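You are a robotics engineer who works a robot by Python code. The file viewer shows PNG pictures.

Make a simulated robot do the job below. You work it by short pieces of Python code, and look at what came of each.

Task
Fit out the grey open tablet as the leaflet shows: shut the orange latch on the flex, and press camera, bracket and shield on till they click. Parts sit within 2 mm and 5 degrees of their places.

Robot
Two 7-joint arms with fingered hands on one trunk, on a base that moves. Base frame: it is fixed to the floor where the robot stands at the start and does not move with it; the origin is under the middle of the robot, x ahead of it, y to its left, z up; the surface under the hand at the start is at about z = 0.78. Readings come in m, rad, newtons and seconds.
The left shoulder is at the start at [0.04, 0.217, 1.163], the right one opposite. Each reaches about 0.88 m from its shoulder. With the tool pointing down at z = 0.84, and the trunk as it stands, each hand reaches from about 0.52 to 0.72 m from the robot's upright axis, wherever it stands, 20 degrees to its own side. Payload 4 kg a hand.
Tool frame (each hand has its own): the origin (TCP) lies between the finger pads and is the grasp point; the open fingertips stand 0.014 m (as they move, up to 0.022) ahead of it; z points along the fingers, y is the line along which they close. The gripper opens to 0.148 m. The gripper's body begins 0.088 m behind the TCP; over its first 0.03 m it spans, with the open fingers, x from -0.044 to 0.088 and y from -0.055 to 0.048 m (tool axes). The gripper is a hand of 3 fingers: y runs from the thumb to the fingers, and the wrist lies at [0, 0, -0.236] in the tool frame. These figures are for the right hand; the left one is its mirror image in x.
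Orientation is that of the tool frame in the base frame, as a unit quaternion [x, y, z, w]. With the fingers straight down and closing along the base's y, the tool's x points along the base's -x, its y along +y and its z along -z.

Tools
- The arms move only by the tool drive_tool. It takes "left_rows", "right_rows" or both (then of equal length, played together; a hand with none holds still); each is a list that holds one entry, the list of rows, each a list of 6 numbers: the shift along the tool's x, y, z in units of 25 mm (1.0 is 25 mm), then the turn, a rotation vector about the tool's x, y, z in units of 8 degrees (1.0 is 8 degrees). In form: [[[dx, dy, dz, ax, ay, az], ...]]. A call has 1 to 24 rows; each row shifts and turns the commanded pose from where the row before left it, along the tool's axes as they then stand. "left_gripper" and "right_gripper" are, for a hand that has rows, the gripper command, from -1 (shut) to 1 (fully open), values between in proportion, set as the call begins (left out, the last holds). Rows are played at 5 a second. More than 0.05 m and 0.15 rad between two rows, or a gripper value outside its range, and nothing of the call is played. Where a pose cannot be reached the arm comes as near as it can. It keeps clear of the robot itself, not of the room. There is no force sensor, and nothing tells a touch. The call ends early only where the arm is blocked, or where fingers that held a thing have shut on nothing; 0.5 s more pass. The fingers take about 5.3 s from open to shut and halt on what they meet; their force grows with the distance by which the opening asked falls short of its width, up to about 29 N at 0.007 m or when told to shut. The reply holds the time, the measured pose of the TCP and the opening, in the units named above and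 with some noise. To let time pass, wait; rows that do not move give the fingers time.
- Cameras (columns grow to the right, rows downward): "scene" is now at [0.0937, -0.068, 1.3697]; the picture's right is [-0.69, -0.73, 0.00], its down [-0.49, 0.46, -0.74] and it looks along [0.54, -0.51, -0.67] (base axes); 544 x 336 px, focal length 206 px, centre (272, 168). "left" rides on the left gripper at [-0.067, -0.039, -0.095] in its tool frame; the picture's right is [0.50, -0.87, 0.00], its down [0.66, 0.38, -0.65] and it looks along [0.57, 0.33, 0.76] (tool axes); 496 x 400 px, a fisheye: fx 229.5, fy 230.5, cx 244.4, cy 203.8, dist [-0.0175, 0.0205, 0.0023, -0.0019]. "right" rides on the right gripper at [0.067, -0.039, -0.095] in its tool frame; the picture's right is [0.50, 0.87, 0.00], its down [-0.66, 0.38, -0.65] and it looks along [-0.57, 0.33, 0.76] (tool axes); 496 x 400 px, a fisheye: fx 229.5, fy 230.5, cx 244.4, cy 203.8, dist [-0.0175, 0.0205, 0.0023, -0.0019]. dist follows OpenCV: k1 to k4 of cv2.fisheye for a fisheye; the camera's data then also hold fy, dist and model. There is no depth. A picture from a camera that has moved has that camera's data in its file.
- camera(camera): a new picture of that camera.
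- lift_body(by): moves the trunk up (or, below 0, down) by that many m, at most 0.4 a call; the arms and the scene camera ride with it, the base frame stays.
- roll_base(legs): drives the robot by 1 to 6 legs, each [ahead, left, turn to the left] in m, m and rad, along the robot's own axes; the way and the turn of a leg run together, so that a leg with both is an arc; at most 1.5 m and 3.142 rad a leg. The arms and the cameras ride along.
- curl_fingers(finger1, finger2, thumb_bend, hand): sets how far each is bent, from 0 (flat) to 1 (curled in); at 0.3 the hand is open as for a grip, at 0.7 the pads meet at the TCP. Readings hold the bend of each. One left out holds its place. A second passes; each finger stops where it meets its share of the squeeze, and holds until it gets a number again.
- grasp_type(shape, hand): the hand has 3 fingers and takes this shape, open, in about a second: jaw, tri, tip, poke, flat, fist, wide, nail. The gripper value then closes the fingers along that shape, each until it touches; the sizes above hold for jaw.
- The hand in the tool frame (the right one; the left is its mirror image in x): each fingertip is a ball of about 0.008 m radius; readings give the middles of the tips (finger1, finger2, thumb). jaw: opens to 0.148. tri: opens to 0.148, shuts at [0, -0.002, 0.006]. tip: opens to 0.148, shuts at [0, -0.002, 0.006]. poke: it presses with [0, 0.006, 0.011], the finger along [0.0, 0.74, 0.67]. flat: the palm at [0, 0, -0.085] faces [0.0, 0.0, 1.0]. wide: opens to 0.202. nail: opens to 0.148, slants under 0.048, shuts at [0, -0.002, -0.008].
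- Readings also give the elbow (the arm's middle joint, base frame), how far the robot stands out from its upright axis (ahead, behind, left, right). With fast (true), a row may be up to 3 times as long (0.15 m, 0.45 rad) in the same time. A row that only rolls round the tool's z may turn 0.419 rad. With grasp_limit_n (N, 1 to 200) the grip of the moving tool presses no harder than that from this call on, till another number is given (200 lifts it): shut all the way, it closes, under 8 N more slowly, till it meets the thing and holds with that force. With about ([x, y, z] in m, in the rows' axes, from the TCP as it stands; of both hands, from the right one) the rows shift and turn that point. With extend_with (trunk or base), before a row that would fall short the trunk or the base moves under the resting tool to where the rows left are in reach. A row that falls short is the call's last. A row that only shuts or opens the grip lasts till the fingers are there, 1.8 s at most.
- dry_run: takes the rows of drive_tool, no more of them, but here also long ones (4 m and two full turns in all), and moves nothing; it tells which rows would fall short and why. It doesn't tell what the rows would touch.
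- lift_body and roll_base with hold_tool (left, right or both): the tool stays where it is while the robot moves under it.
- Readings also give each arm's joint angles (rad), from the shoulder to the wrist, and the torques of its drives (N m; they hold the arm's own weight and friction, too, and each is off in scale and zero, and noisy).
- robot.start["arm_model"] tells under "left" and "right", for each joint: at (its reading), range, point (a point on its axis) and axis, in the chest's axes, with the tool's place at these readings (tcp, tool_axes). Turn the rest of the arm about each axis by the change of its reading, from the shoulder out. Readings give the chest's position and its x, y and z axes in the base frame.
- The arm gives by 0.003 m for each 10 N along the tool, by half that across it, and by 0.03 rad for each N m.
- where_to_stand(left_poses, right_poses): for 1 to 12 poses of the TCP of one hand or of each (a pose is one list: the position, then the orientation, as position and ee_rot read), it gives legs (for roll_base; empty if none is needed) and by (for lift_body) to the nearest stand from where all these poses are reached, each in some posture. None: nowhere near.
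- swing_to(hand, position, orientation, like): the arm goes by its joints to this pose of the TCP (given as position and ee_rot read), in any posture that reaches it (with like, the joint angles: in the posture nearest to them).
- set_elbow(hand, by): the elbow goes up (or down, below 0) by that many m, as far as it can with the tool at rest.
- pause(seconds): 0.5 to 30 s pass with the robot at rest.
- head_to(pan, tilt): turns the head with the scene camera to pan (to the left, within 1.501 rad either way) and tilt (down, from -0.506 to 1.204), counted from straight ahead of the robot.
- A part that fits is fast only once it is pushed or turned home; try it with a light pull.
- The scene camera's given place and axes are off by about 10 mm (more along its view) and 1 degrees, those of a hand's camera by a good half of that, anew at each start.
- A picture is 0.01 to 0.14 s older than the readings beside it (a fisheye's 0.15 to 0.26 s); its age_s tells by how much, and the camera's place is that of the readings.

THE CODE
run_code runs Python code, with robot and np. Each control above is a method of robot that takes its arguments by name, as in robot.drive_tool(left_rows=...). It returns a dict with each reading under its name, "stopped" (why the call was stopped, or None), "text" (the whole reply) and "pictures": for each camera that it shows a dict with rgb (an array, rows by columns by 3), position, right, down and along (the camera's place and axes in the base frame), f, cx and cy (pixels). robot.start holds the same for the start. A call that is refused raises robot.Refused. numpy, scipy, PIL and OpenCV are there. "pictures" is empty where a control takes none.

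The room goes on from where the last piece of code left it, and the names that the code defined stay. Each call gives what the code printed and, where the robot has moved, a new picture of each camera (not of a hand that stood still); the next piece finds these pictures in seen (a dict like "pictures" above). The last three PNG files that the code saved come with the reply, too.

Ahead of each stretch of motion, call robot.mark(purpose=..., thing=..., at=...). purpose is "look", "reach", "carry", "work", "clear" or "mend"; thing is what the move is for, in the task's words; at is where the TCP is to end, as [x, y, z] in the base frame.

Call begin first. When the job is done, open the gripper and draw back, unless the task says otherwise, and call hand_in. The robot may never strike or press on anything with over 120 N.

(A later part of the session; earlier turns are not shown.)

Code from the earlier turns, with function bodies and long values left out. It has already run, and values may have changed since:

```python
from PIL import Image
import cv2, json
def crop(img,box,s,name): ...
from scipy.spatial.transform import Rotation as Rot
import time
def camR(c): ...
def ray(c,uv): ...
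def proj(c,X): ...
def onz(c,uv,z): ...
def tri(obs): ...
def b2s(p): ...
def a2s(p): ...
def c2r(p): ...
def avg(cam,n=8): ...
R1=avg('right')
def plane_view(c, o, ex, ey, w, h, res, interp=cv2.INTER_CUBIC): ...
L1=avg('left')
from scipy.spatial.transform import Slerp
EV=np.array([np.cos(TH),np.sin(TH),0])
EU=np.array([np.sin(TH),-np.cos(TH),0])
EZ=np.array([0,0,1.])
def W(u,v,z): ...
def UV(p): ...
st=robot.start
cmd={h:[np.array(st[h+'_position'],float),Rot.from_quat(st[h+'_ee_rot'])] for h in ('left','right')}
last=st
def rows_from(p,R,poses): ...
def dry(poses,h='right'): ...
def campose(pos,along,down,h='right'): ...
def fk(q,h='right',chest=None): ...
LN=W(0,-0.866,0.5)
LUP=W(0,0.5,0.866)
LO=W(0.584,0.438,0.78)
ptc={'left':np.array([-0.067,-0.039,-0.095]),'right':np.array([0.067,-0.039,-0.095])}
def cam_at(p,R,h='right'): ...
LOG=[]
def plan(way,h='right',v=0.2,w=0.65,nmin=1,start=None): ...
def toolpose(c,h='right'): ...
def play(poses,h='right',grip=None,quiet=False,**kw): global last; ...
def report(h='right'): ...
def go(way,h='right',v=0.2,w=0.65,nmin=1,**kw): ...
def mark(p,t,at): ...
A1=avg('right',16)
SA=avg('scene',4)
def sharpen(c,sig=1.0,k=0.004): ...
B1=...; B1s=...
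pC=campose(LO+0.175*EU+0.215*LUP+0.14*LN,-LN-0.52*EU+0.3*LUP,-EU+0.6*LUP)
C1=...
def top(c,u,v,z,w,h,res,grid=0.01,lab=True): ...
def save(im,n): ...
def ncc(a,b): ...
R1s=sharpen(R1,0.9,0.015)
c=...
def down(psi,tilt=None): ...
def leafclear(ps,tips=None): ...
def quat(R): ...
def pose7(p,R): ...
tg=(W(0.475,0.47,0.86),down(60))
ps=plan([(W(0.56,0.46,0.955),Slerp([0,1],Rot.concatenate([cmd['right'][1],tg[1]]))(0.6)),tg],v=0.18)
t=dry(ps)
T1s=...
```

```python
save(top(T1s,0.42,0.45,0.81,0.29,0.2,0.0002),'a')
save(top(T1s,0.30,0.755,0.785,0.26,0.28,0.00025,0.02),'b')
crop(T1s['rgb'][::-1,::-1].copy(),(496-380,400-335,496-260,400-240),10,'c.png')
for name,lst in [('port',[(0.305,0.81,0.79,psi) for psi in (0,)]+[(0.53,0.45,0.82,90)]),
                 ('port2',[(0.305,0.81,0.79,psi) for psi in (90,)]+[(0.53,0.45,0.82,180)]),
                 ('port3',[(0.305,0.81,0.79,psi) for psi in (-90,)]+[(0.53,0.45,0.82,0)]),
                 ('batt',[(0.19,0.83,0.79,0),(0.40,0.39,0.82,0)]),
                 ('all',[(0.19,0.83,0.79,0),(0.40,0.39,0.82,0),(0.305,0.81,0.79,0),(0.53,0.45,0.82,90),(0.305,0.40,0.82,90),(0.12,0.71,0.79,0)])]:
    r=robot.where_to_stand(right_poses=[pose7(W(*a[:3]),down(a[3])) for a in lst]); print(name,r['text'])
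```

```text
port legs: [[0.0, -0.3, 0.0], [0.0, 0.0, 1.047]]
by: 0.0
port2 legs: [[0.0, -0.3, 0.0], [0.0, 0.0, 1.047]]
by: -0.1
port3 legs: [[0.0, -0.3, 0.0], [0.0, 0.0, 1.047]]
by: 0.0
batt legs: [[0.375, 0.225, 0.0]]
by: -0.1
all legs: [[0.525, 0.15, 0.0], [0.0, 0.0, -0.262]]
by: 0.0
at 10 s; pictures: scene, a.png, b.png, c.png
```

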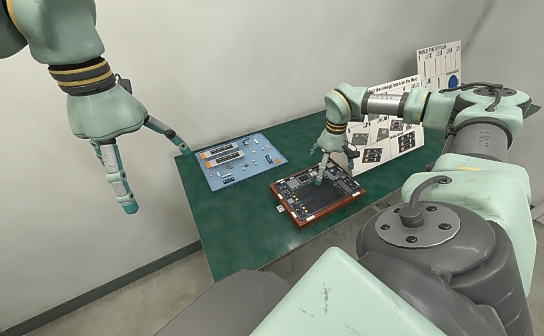

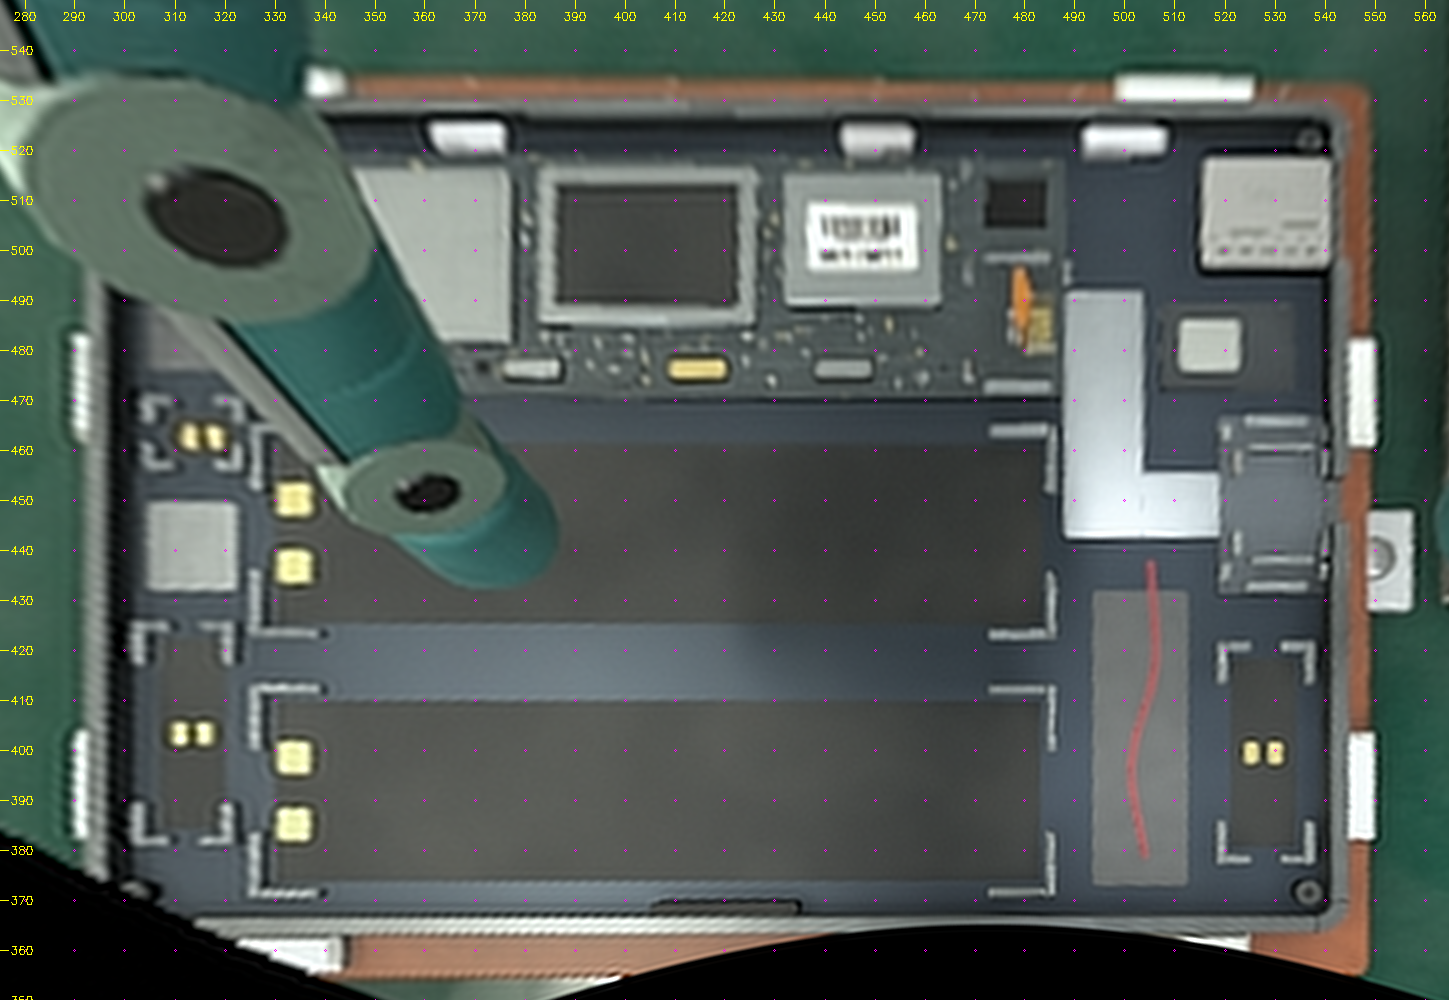

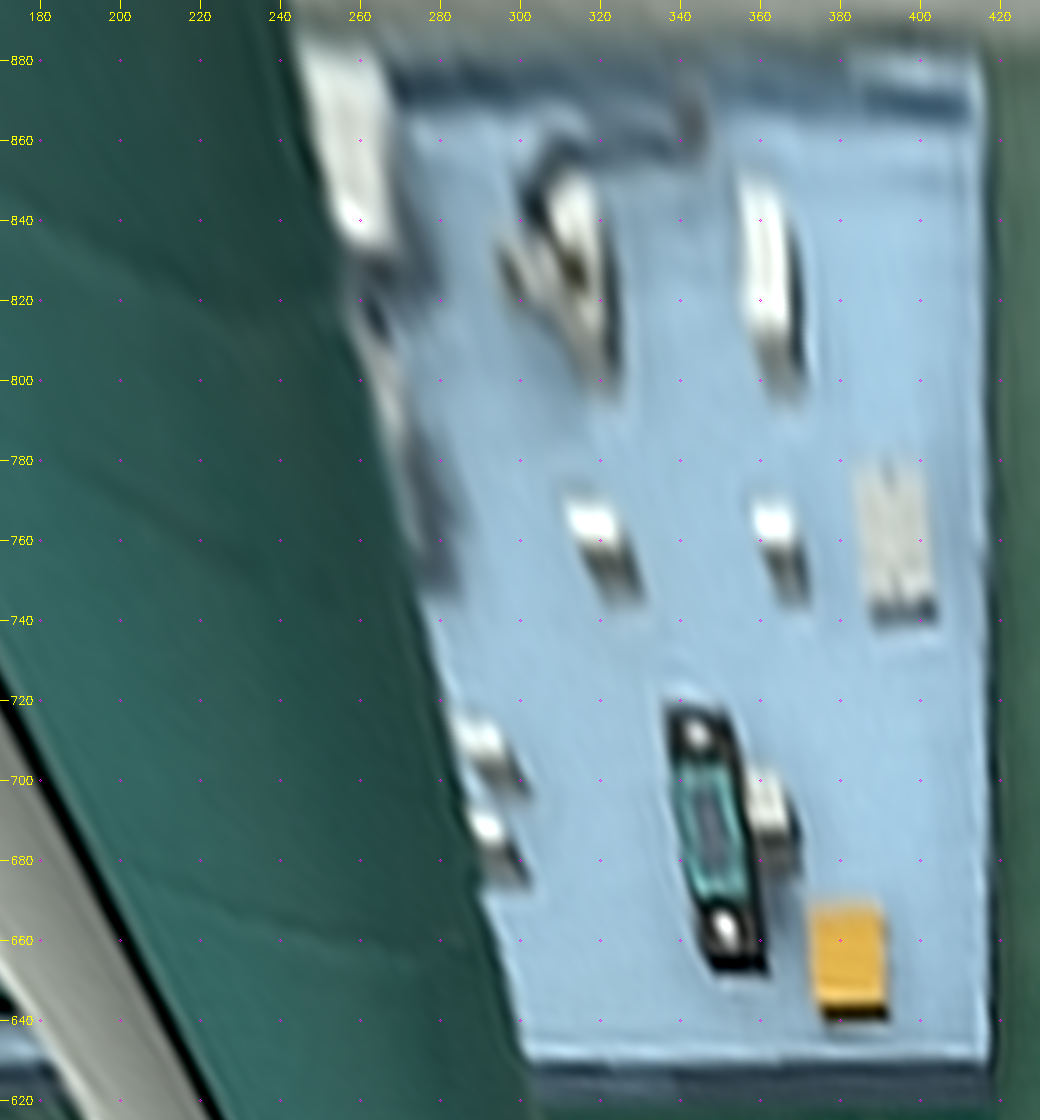

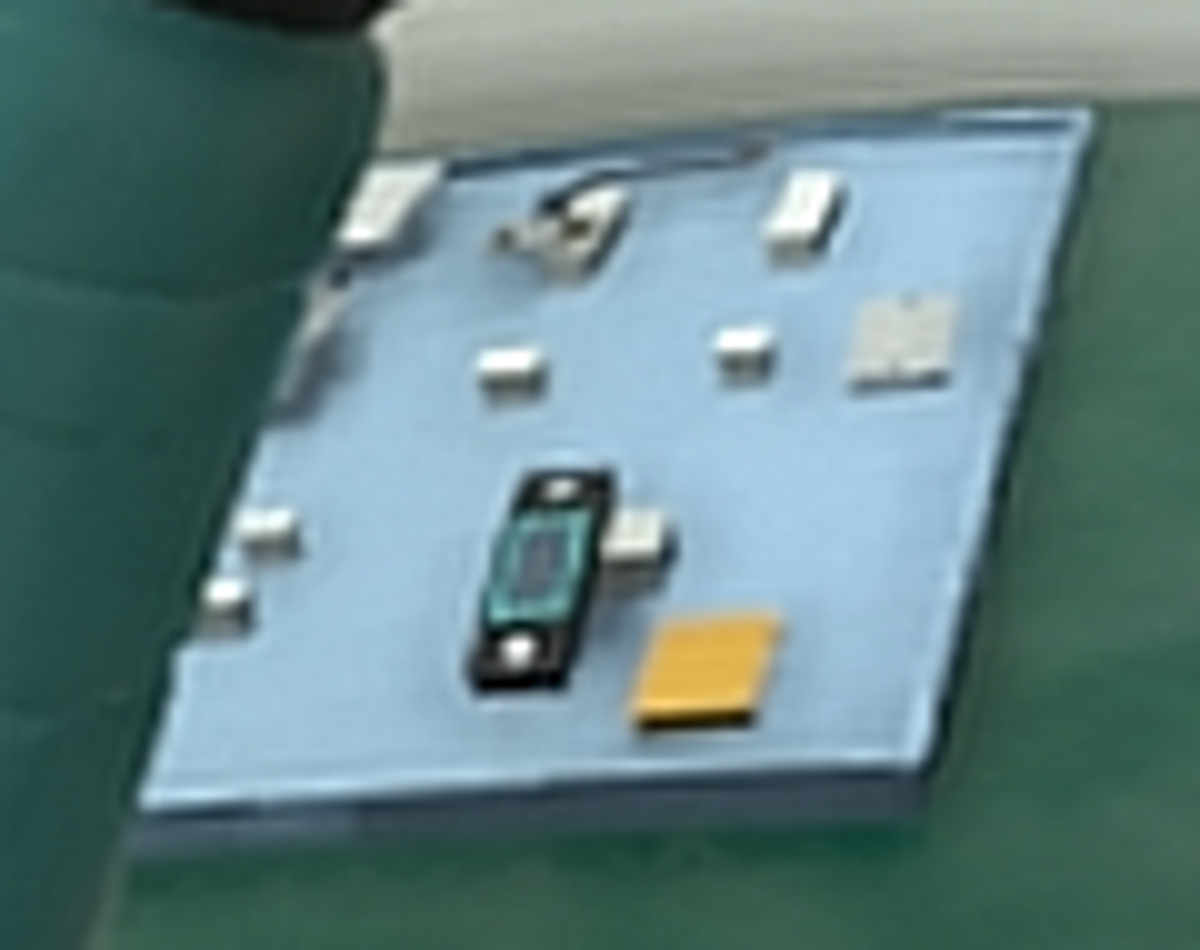

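```python
crop(SA['rgb'],(380,80,544,230),7,'a.png')
print('leg foot',UV(onz(SA,(447,192),0)),'table right end',UV(onz(SA,(535,106),0.78)))
print('wall foot (scene)',UV(onz(SA,[(60,315),(195,251)],0)))
print('wall foot (right)',UV(onz(R1,[(287,205),(338,247)],0)))
print('wall foot (left)',UV(onz(L1,[(40,85),(130,8),(80,160)],0)))
print('bottle',UV(onz(L1,[(75,125)],0)),UV(tri([(L1,(128,96)),(R1,(346,178))])[0]))
print('base rim',UV(onz(L1,[(222,140),(232,105),(260,90),(330,150)],0.25)))
ims=[top(c,-0.1,0.35,0.0,1.4,1.4,0.002,0.1) for c in (L1,R1)]
save(np.hstack(ims),'b')
crop(sharpen(L1,0.9,0.02)['rgb'],(0,0,496,400),2.6,'c.png')
```

```text
leg foot [[1.9706 0.3736 0.    ]] table right end [[2.1128 0.3392 0.78  ]]
wall foot (scene) [[-0.8239  0.95    0.    ]
 [-0.0811  0.9429  0.    ]]
wall foot (right) [[-0.6086  0.9055  0.    ]
 [-1.356   0.8947  0.    ]]
wall foot (left) [[-1.263   0.8697  0.    ]
 [-0.4712  0.9167  0.    ]
 [-1.2912  0.2582  0.    ]]
bottle [[-1.1513  0.4911  0.    ]] [-0.6541  0.4665  0.0706]
base rim [[-0.2185  0.1348  0.25  ]
 [-0.1251  0.2781  0.25  ]
 [ 0.0037  0.3089  0.25  ]
 [ 0.26   -0.046   0.25  ]]
at 10 s; pictures: a.png, b.png, c.png
```

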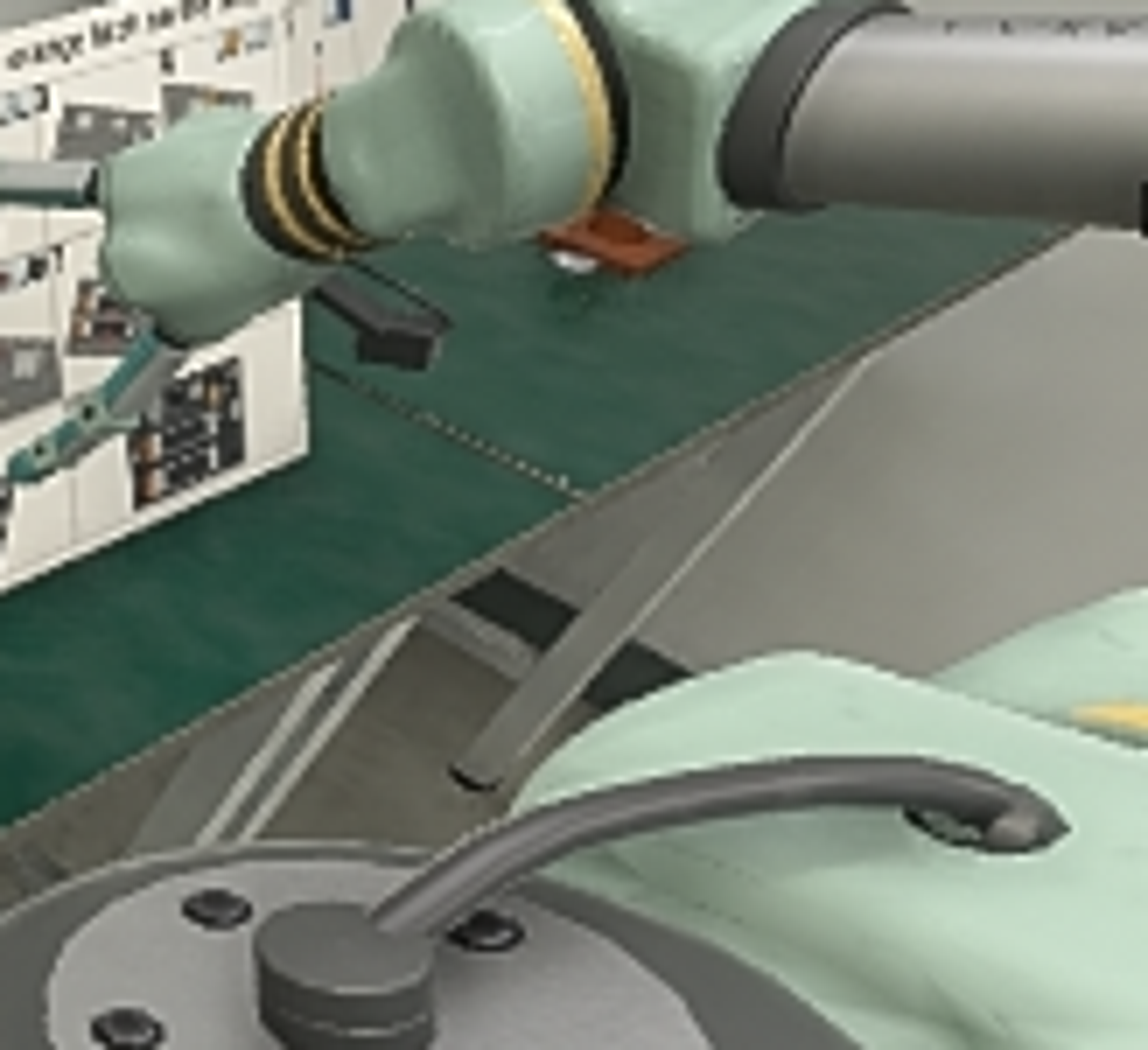

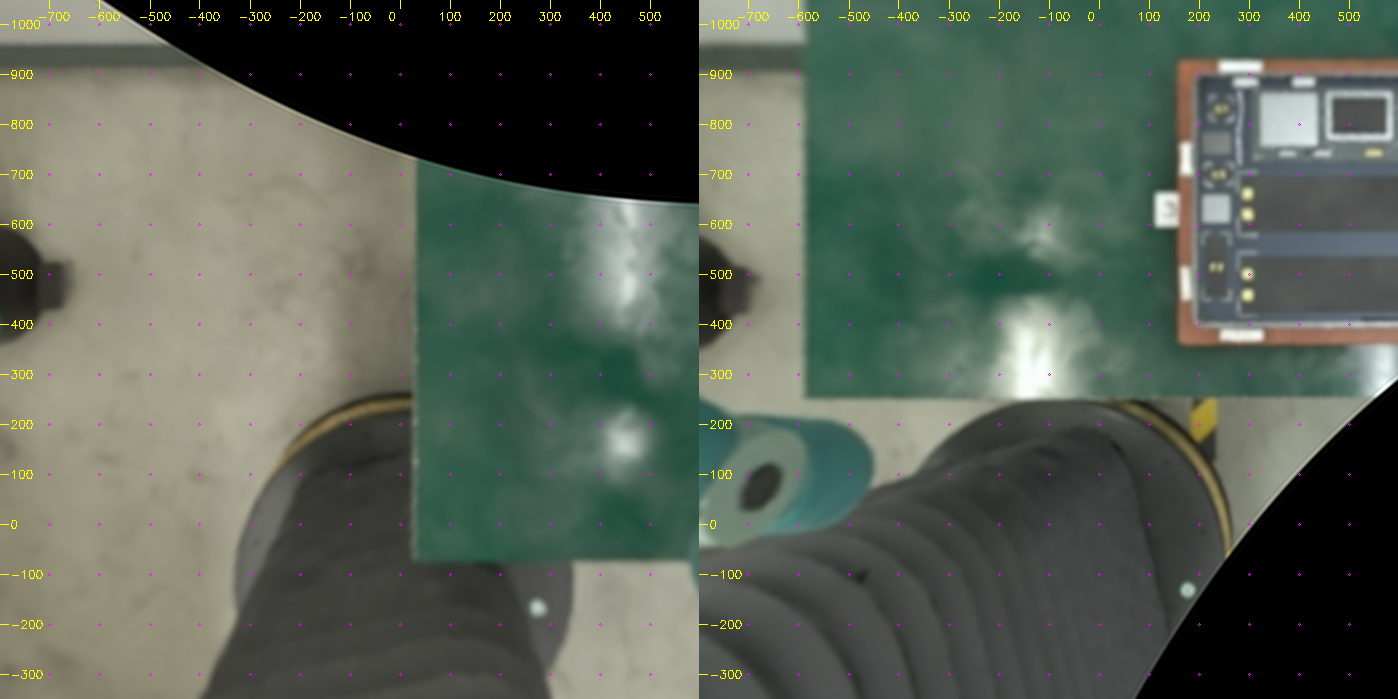

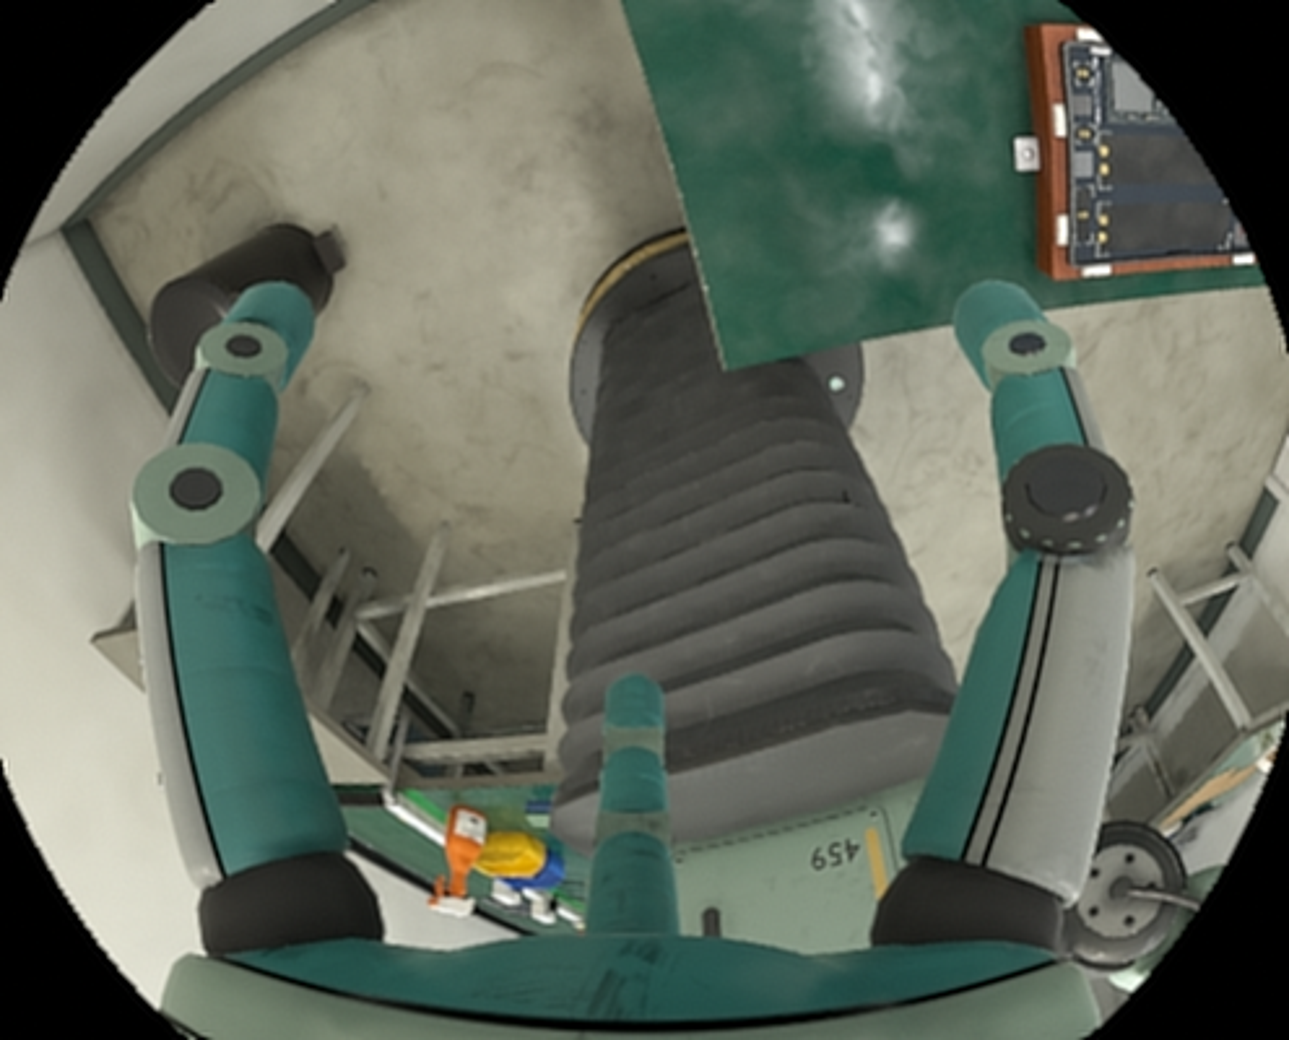

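```python
print(UV(onz(L1,[(137.7,150.8),(170.4,203)],0)),UV(onz(L1,[(36.5,245),(150,307)],0.78)))
t0=time.time()
sh=np.array([0.04,-0.217])
for az in (0,-30,-60,-90,-120):
    o=[]
    for d in (0.15,0.2,0.25,0.3,0.35,0.55,0.58,0.6,0.62,0.64):
        p=np.r_[sh+d*np.array([np.cos(np.radians(az)),np.sin(np.radians(az))]),0.805]
        r=robot.where_to_stand(right_poses=[pose7(p,down(az+70))])
        o.append('%.2f:%s'%(d,r['by'] if r.get('legs')==[] else 'X'))
    print(az,o,round(time.time()-t0,1))
```

```text
[[-0.8041  0.1415  0.    ]
 [-0.7927 -0.3068  0.    ]] [[-1.0365  0.2142  0.78  ]
 [-0.7342 -0.3258  0.78  ]]
0 ['0.15:X', '0.20:0.1', '0.25:0.0', '0.30:0.0', '0.35:0.0', '0.55:X', '0.58:X', '0.60:X', '0.62:X', '0.64:X'] 2.7
-30 ['0.15:X', '0.20:0.1', '0.25:0.0', '0.30:0.0', '0.35:0.0', '0.55:X', '0.58:X', '0.60:X', '0.62:X', '0.64:X'] 6.7
-60 ['0.15:X', '0.20:0.1', '0.25:0.0', '0.30:0.0', '0.35:0.0', '0.55:X', '0.58:X', '0.60:X', '0.62:X', '0.64:X'] 9.5
-90 ['0.15:X', '0.20:0.1', '0.25:0.0', '0.30:0.0', '0.35:0.0', '0.55:X', '0.58:X', '0.60:X', '0.62:X', '0.64:X'] 12.1
-120 ['0.15:X', '0.20:0.1', '0.25:0.0', '0.30:0.0', '0.35:0.0', '0.55:X', '0.58:X', '0.60:X', '0.62:X', '0.64:X'] 14.3
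at 10 s; pictures: scene
```

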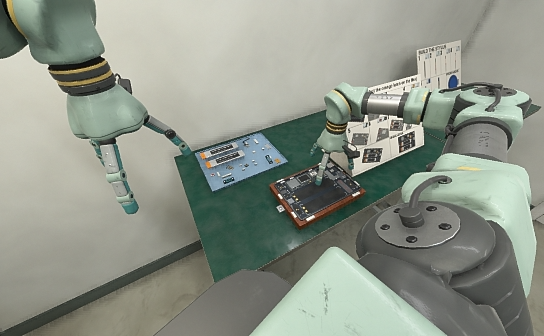

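```python
for q4 in (0.035,0.3,0.5,0.7,1.0,1.3,1.6,2.0,2.3,2.5):
    q=list(last['right_joint angles']); q[3]=q4; p,R,pts=fk(q); print(q4,np.linalg.norm(pts[5]-pts[1]).round(3),end='; ')
print()
for az in (-30,-75):
    for d in (0.52,0.55,0.58,0.6,0.62):
        p=np.r_[sh+d*np.array([np.cos(np.radians(az)),np.sin(np.radians(az))]),0.79]
        print(az,d,dry([(p,down(az+70))])[:260].split('\nright fingertips')[0])
```

```text
0.035 0.644; 0.3 0.645; 0.5 0.638; 0.7 0.625; 1.0 0.595; 1.3 0.551; 1.6 0.495; 2.0 0.405; 2.3 0.327; 2.5 0.273; 
-30 0.52 every row is in reach
-30 0.55 every row is in reach
-30 0.58 every row is in reach
-30 0.6 every row is in reach
-30 0.62 every row is in reach
-75 0.52 every row is in reach
-75 0.55 every row is in reach
-75 0.58 every row is in reach
-75 0.6 every row is in reach
-75 0.62 every row is in reach
at 10 s; pictures: scene
```

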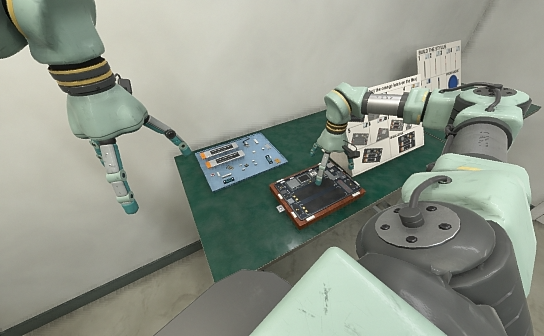

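```python
tg=(W(0.42,0.53,0.865),down(15))
ps=plan([tg]); print(leafclear(ps)); t=dry(ps); print(t)
mark('reach','port with the flex',W(0.30,0.78,0.86)); play(ps)
T2=avg('right',24); T2s=sharpen(T2,0.9,0.006)
save(top(T2s,0.495,0.465,0.81,0.13,0.16,0.00013),'a')
save(top(T2s,0.42,0.45,0.81,0.29,0.2,0.0002),'b')
```

```text
[0.053 0.061 0.073 0.085 0.091 0.098 0.103 0.106]
every row is in reach
right fingertips at the last pose, as now bent (base frame): [[0.456, -0.458, 0.86], [0.46, -0.6, 0.86], [0.335, -0.533, 0.86]]
t 12.7 cmd [0.42  0.53  0.865] err mm [-1.2 -0.3  1.3] deg [-0.26  0.02 -0.37] open 0.1479 q [0.977, 1.347, -1.023, 1.627, -2.295, 1.873, 2.77]
at 13 s; pictures: scene, right, a.png, b.png
```

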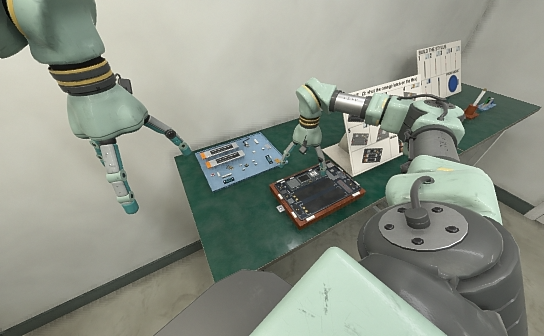

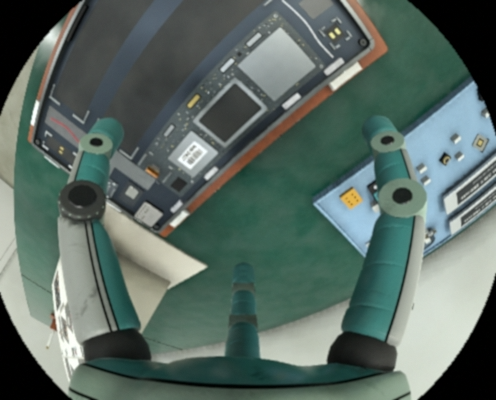

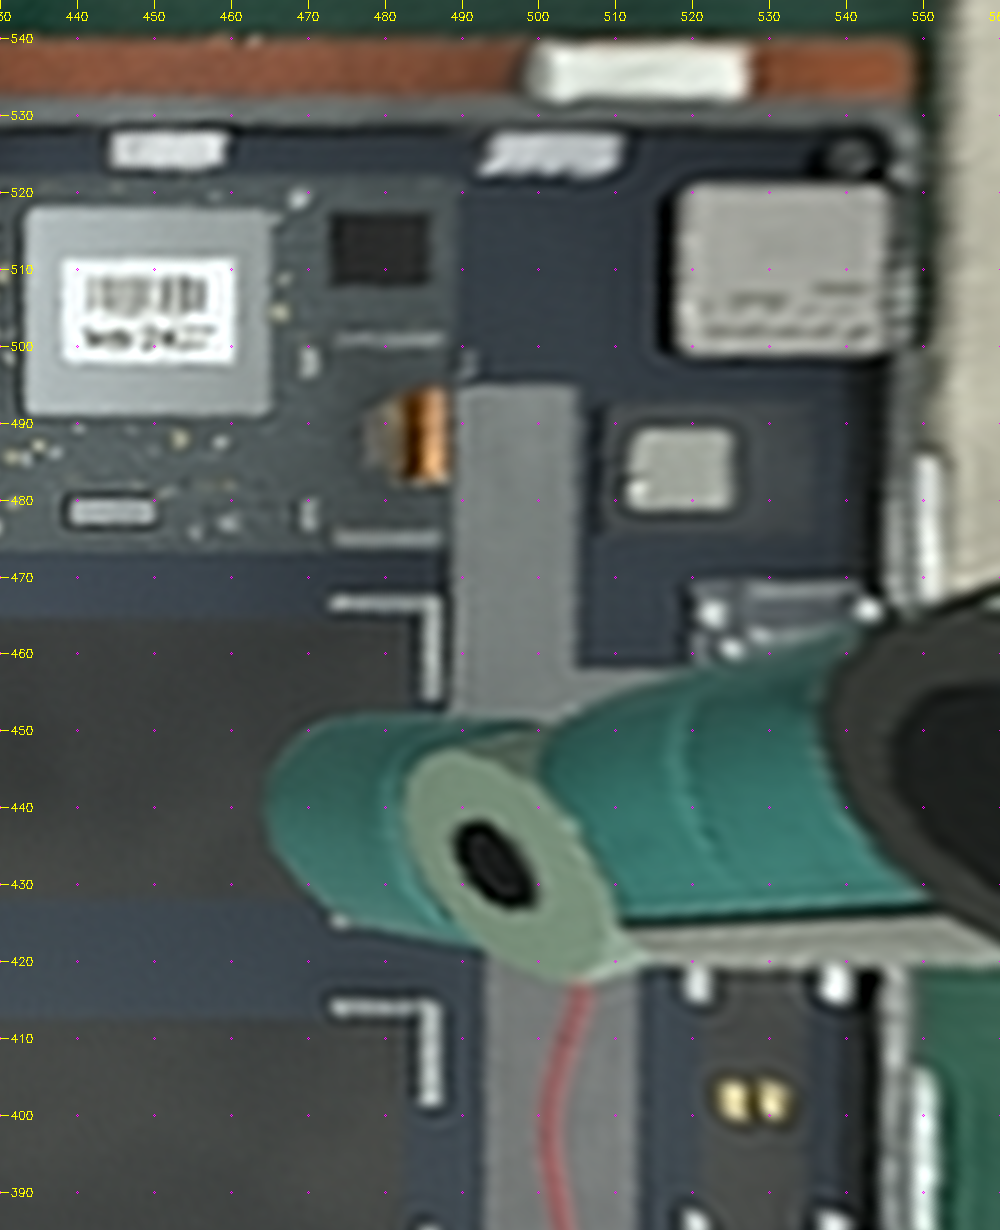

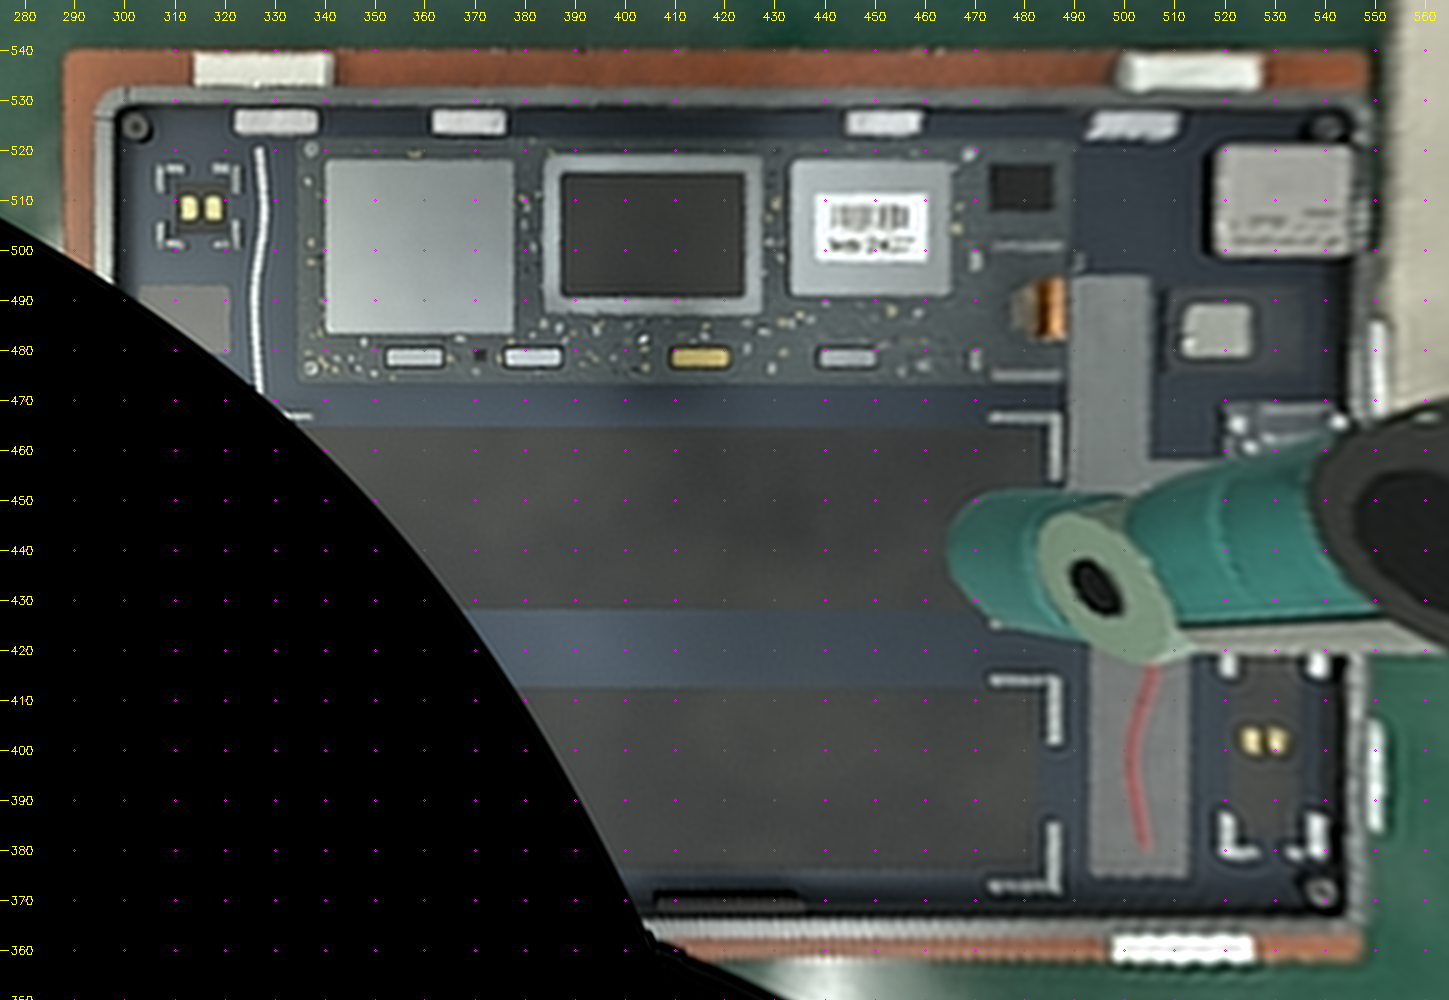

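```python
mark('reach','port with the flex',cmd['right'][0])
r=robot.roll_base(legs=[[-0.007,-0.067,1.08]],hold_tool='right'); last=r; print(r['text'])
report()
print(UV(np.r_[r['robot x, y, heading'][:2],0]),UV(fk(r['right_joint angles'])[2][1]))
T3=avg('right',16); T3s=sharpen(T3,0.9,0.006)
print(UV(T3['position']),UV(T2['position']))
save(top(T3s,0.42,0.45,0.81,0.29,0.2,0.0002),'b')
```

```text
time_s: 19.1
left_position: [0.4011, 0.1887, 1.0969]
left_ee_rot: [-0.355, 0.935, 0.001, -0.001]
left_opening: 0.1477
left_shape: jaw
left_bend: [0.3, 0.3, 0.3]
left_fingertips: [[-0.071, 0.0414, 0.0061], [0.071, 0.041, 0.0058], [-0.0005, -0.0815, 0.0062]]
left_joint angles: [1.986, 0.0, -1.59, 1.419, -1.805, 1.972, -0.794]
left_joint torques: [15.82, 1.27, 7.16, -1.42, 0.02, -0.01, 0.1]
left_elbow: [0.1684, 0.3453, 1.3109]
right_position: [0.4162, -0.5304, 0.8655]
right_ee_rot: [0.697, 0.717, -0.002, -0.003]
right_opening: 0.1479
right_shape: jaw
right_bend: [0.3, 0.3, 0.3]
right_fingertips: [[0.0703, 0.0411, 0.0065], [-0.0714, 0.0417, 0.0058], [0.0, -0.0821, 0.0058]]
right_joint angles: [1.203, 2.436, -1.834, 1.923, -1.782, 1.183, 2.932]
right_joint torques: [-7.1, 6.43, 6.21, 0.32, -0.13, -0.09, 0.04]
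right_elbow: [0.172, -0.5321, 1.2497]
trunk travel left (down, up): [-0.334, 0.172]
robot x, y, heading: [0.0139, -0.0443, 0.73]
stands out: [0.539, 0.283, 0.276, 0.724]
chest position: [0.0159, -0.0422, 1.1623]
chest axes: [[0.7477, 0.664, -0.002], [-0.664, 0.7477, 0.0026], [0.0032, -0.0007, 1.0]]
head pan, tilt: [-0.759, 0.733]
cut short: leg 1
t 19.1 cmd [0.42  0.53  0.865] err mm [-1.4 -1.5  0.5] deg [-0.41 -0.02  0.12] open 0.1479 q [1.203, 2.436, -1.834, 1.923, -1.782, 1.183, 2.932]
[0.0398 0.0239 0.    ] [0.1305 0.2215 1.163 ]
[0.3619 0.4744 0.9612] [0.3625 0.4757 0.9623]
at 19 s; pictures: scene, left, b.png
```

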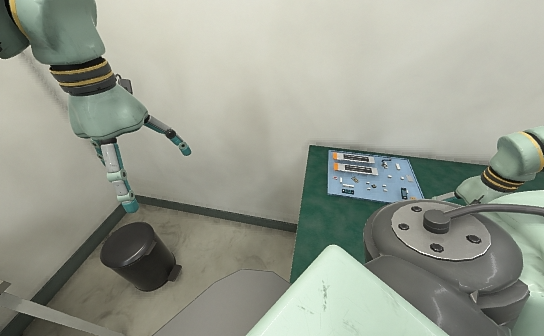

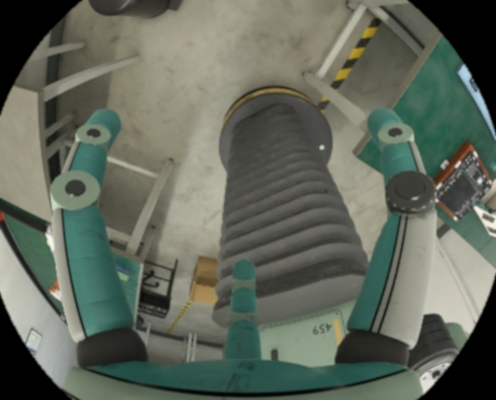

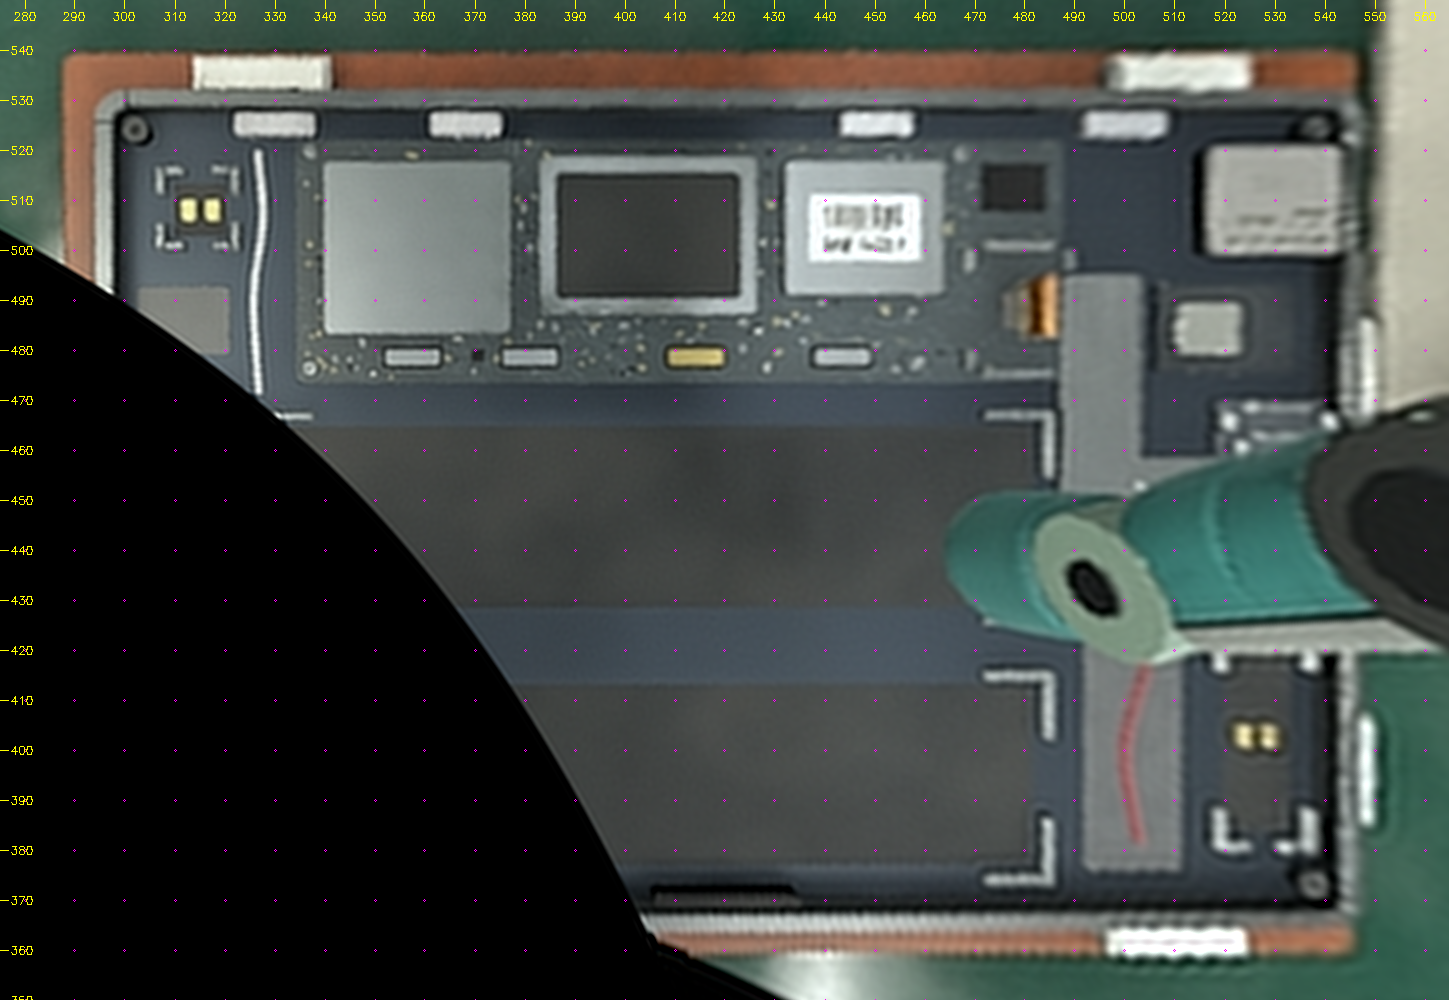

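```python
L2=avg('left',8)
crop(sharpen(L2,0.9,0.02)['rgb'],(200,0,450,190),5,'a.png')
print(UV(onz(L2,[(305,75),(309,71),(309,80),(350,4)],0)))
save(top(L2,0.05,0.3,0.0,0.8,0.8,0.001,0.1),'b')
```

```text
[[0.0402 0.3936 0.    ]
 [0.0475 0.4232 0.    ]
 [0.0723 0.381  0.    ]
 [0.0491 0.8591 0.    ]]
at 19 s; pictures: a.png, b.png
```

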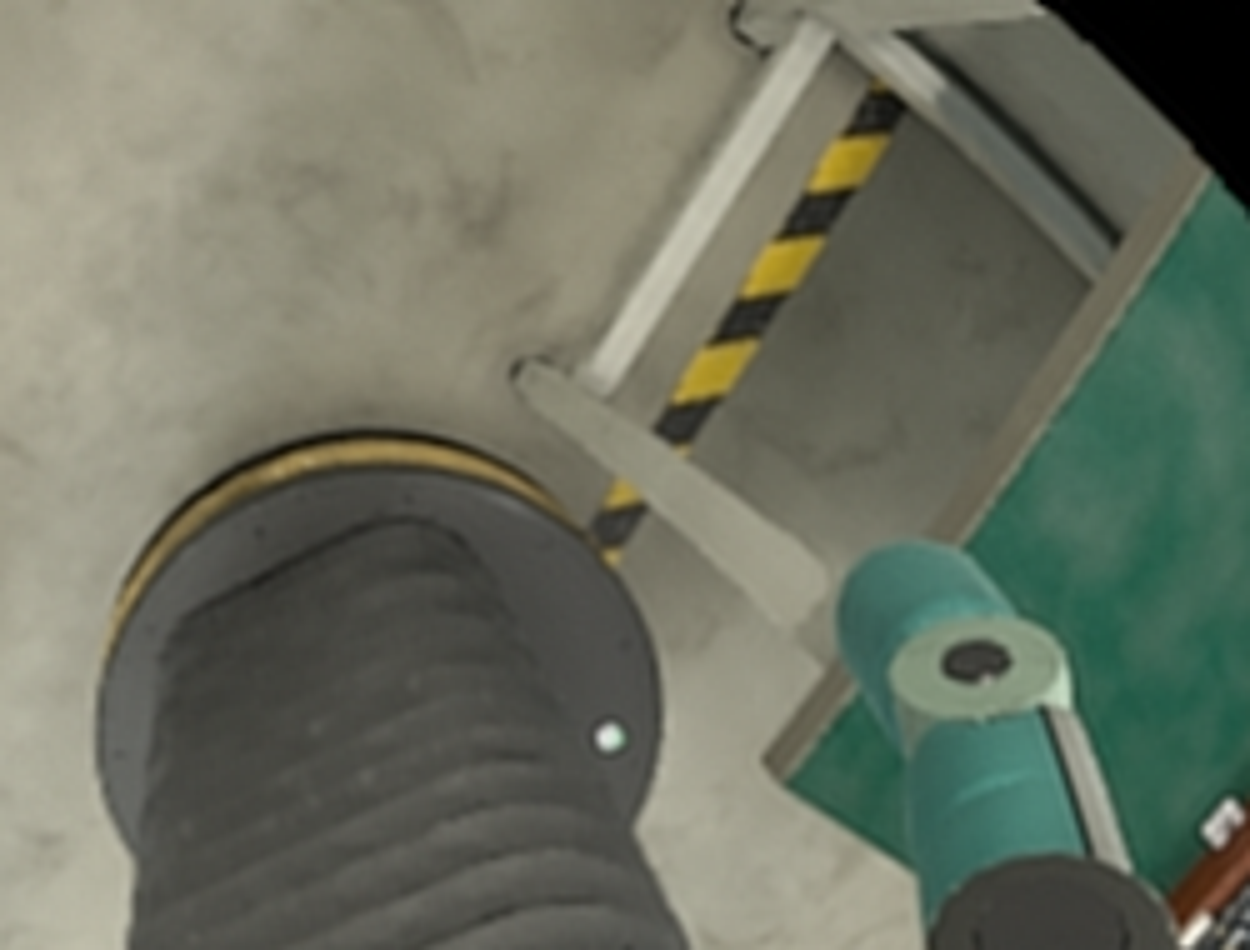

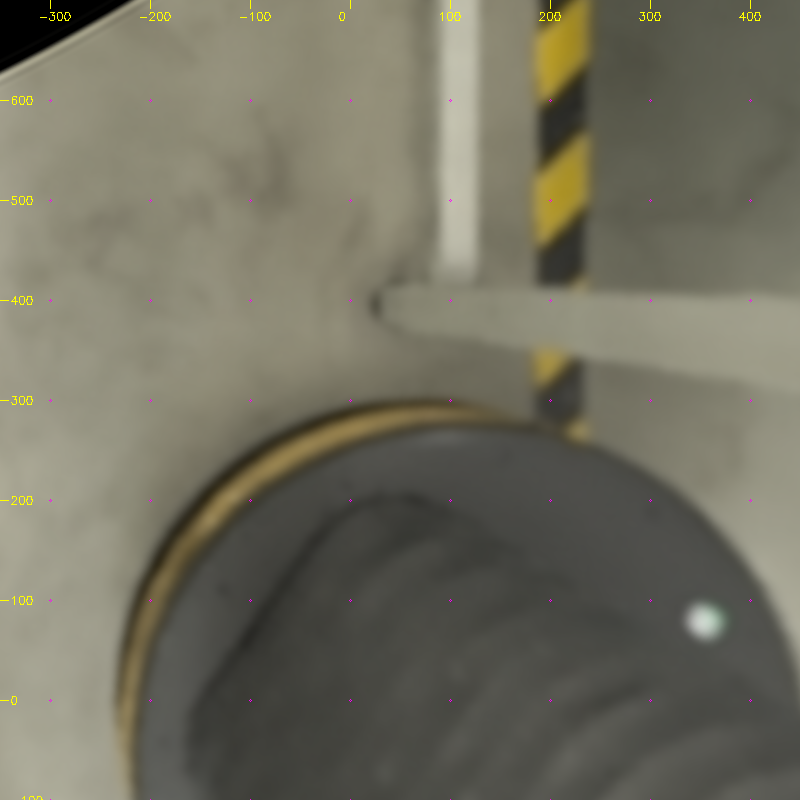

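```python
def short(t): return t.split('\nright fingertips')[0][:330]
def drypath(way,off=np.zeros(3)):
    ps=plan([(p+off,R) for p,R in way]); idx=np.unique(np.linspace(0,len(ps)-1,min(24,len(ps))).round().astype(int))
    return short(dry([ps[i] for i in idx]))
off=W(0.07,-0.05,0)
for psi in (-20,0,20,60,90):
    print('port',psi,drypath([(W(0.305,0.81,0.86),down(psi)),(W(0.305,0.81,0.785),None),(W(0.305,0.81,0.86),None),(W(0.53,0.45,0.86),down(psi+90)),(W(0.53,0.45,0.81),None)],off))
for psi in (0,45,90,180):
    print('lspk',psi,drypath([(W(0.31,0.40,0.86),down(psi)),(W(0.31,0.40,0.81),None)],off))
    print('rspk',psi,drypath([(W(0.53,0.40,0.86),down(psi)),(W(0.53,0.40,0.81),None)],off))
    print('batt',psi,drypath([(W(0.19,0.835,0.86),down(psi)),(W(0.19,0.835,0.79),None),(W(0.405,0.39,0.86),down(psi)),(W(0.405,0.39,0.81),None)],off))
```

```text
port -20 every row is in reach
port 0 every row is in reach
port 20 every row is in reach
port 60 every row is in reach
port 90 every row is in reach
lspk 0 every row is in reach
rspk 0 every row is in reach
batt 0 every row is in reach
lspk 45 every row is in reach
rspk 45 every row is in reach
batt 45 every row is in reach
lspk 90 every row is in reach
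rspk 90 every row is in reach
batt 90 every row is in reach
lspk 180 every row is in reach
rspk 180 every row is in reach
batt 180 every row is in reach
at 19 s; pictures: scene
```

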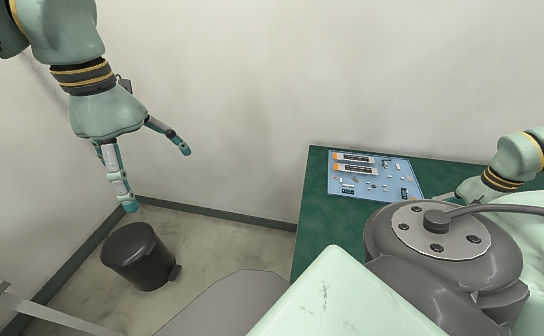

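```python
mark('reach','port with the flex',W(0.33,0.72,0.845))
b0=np.array(last['robot x, y, heading'])
r=robot.roll_base(legs=[[0.085,0.0,0.0]]); last=r; print(r['stopped'],r['robot x, y, heading'],r['text'][-120:])
print(UV(np.r_[r['robot x, y, heading'][:2],0]),UV(fk(r['right_joint angles'])[2][1]))
M0=avg('right',12)
def resync(h='right',c=None):
    p=np.array(last[h+'_position']);R=Rot.from_quat(last[h+'_ee_rot'])
    if c is not None:
        p2,R2=toolpose(c,h); p=(p+p2)/2; R=Rot.concatenate([R,R2]).mean()
    cmd[h]=[p,R]
resync('right',M0); resync('left'); print(UV(cmd['right'][0]))
tg=(W(0.33,0.72,0.845),down(55))
ps=plan([tg]); t=dry(ps); print(short(t))
if t.startswith('every') and not r['stopped']:
    play(ps)
    M1=avg('right',24); M1s=sharpen(M1,0.9,0.006)
    save(top(M1s,0.32,0.755,0.785,0.2,0.26,0.0002),'a')
    save(top(M1s,0.18,0.70,0.785,0.2,0.16,0.0002),'b')
```

```text
None [0.0753, 0.0166, 0.726] ]
chest axes: [[0.7477, 0.664, -0.0045], [-0.664, 0.7477, 0.0027], [0.0051, 0.001, 1.0]]
head pan, tilt: [-0.759, 0.733]
[-0.0337  0.0693  0.    ] [0.0586 0.2709 1.1639]
[0.3466 0.5777 0.8663]
every row is in reach
t 22.5 cmd [0.33  0.72  0.845] err mm [ 1.5 -0.8 -0.8] deg [0.27 0.18 0.09] open 0.1479 q [1.176, 2.056, -1.775, 1.438, -1.623, 1.232, 2.087]
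at 23 s; pictures: scene, right, left, a.png, b.png
```

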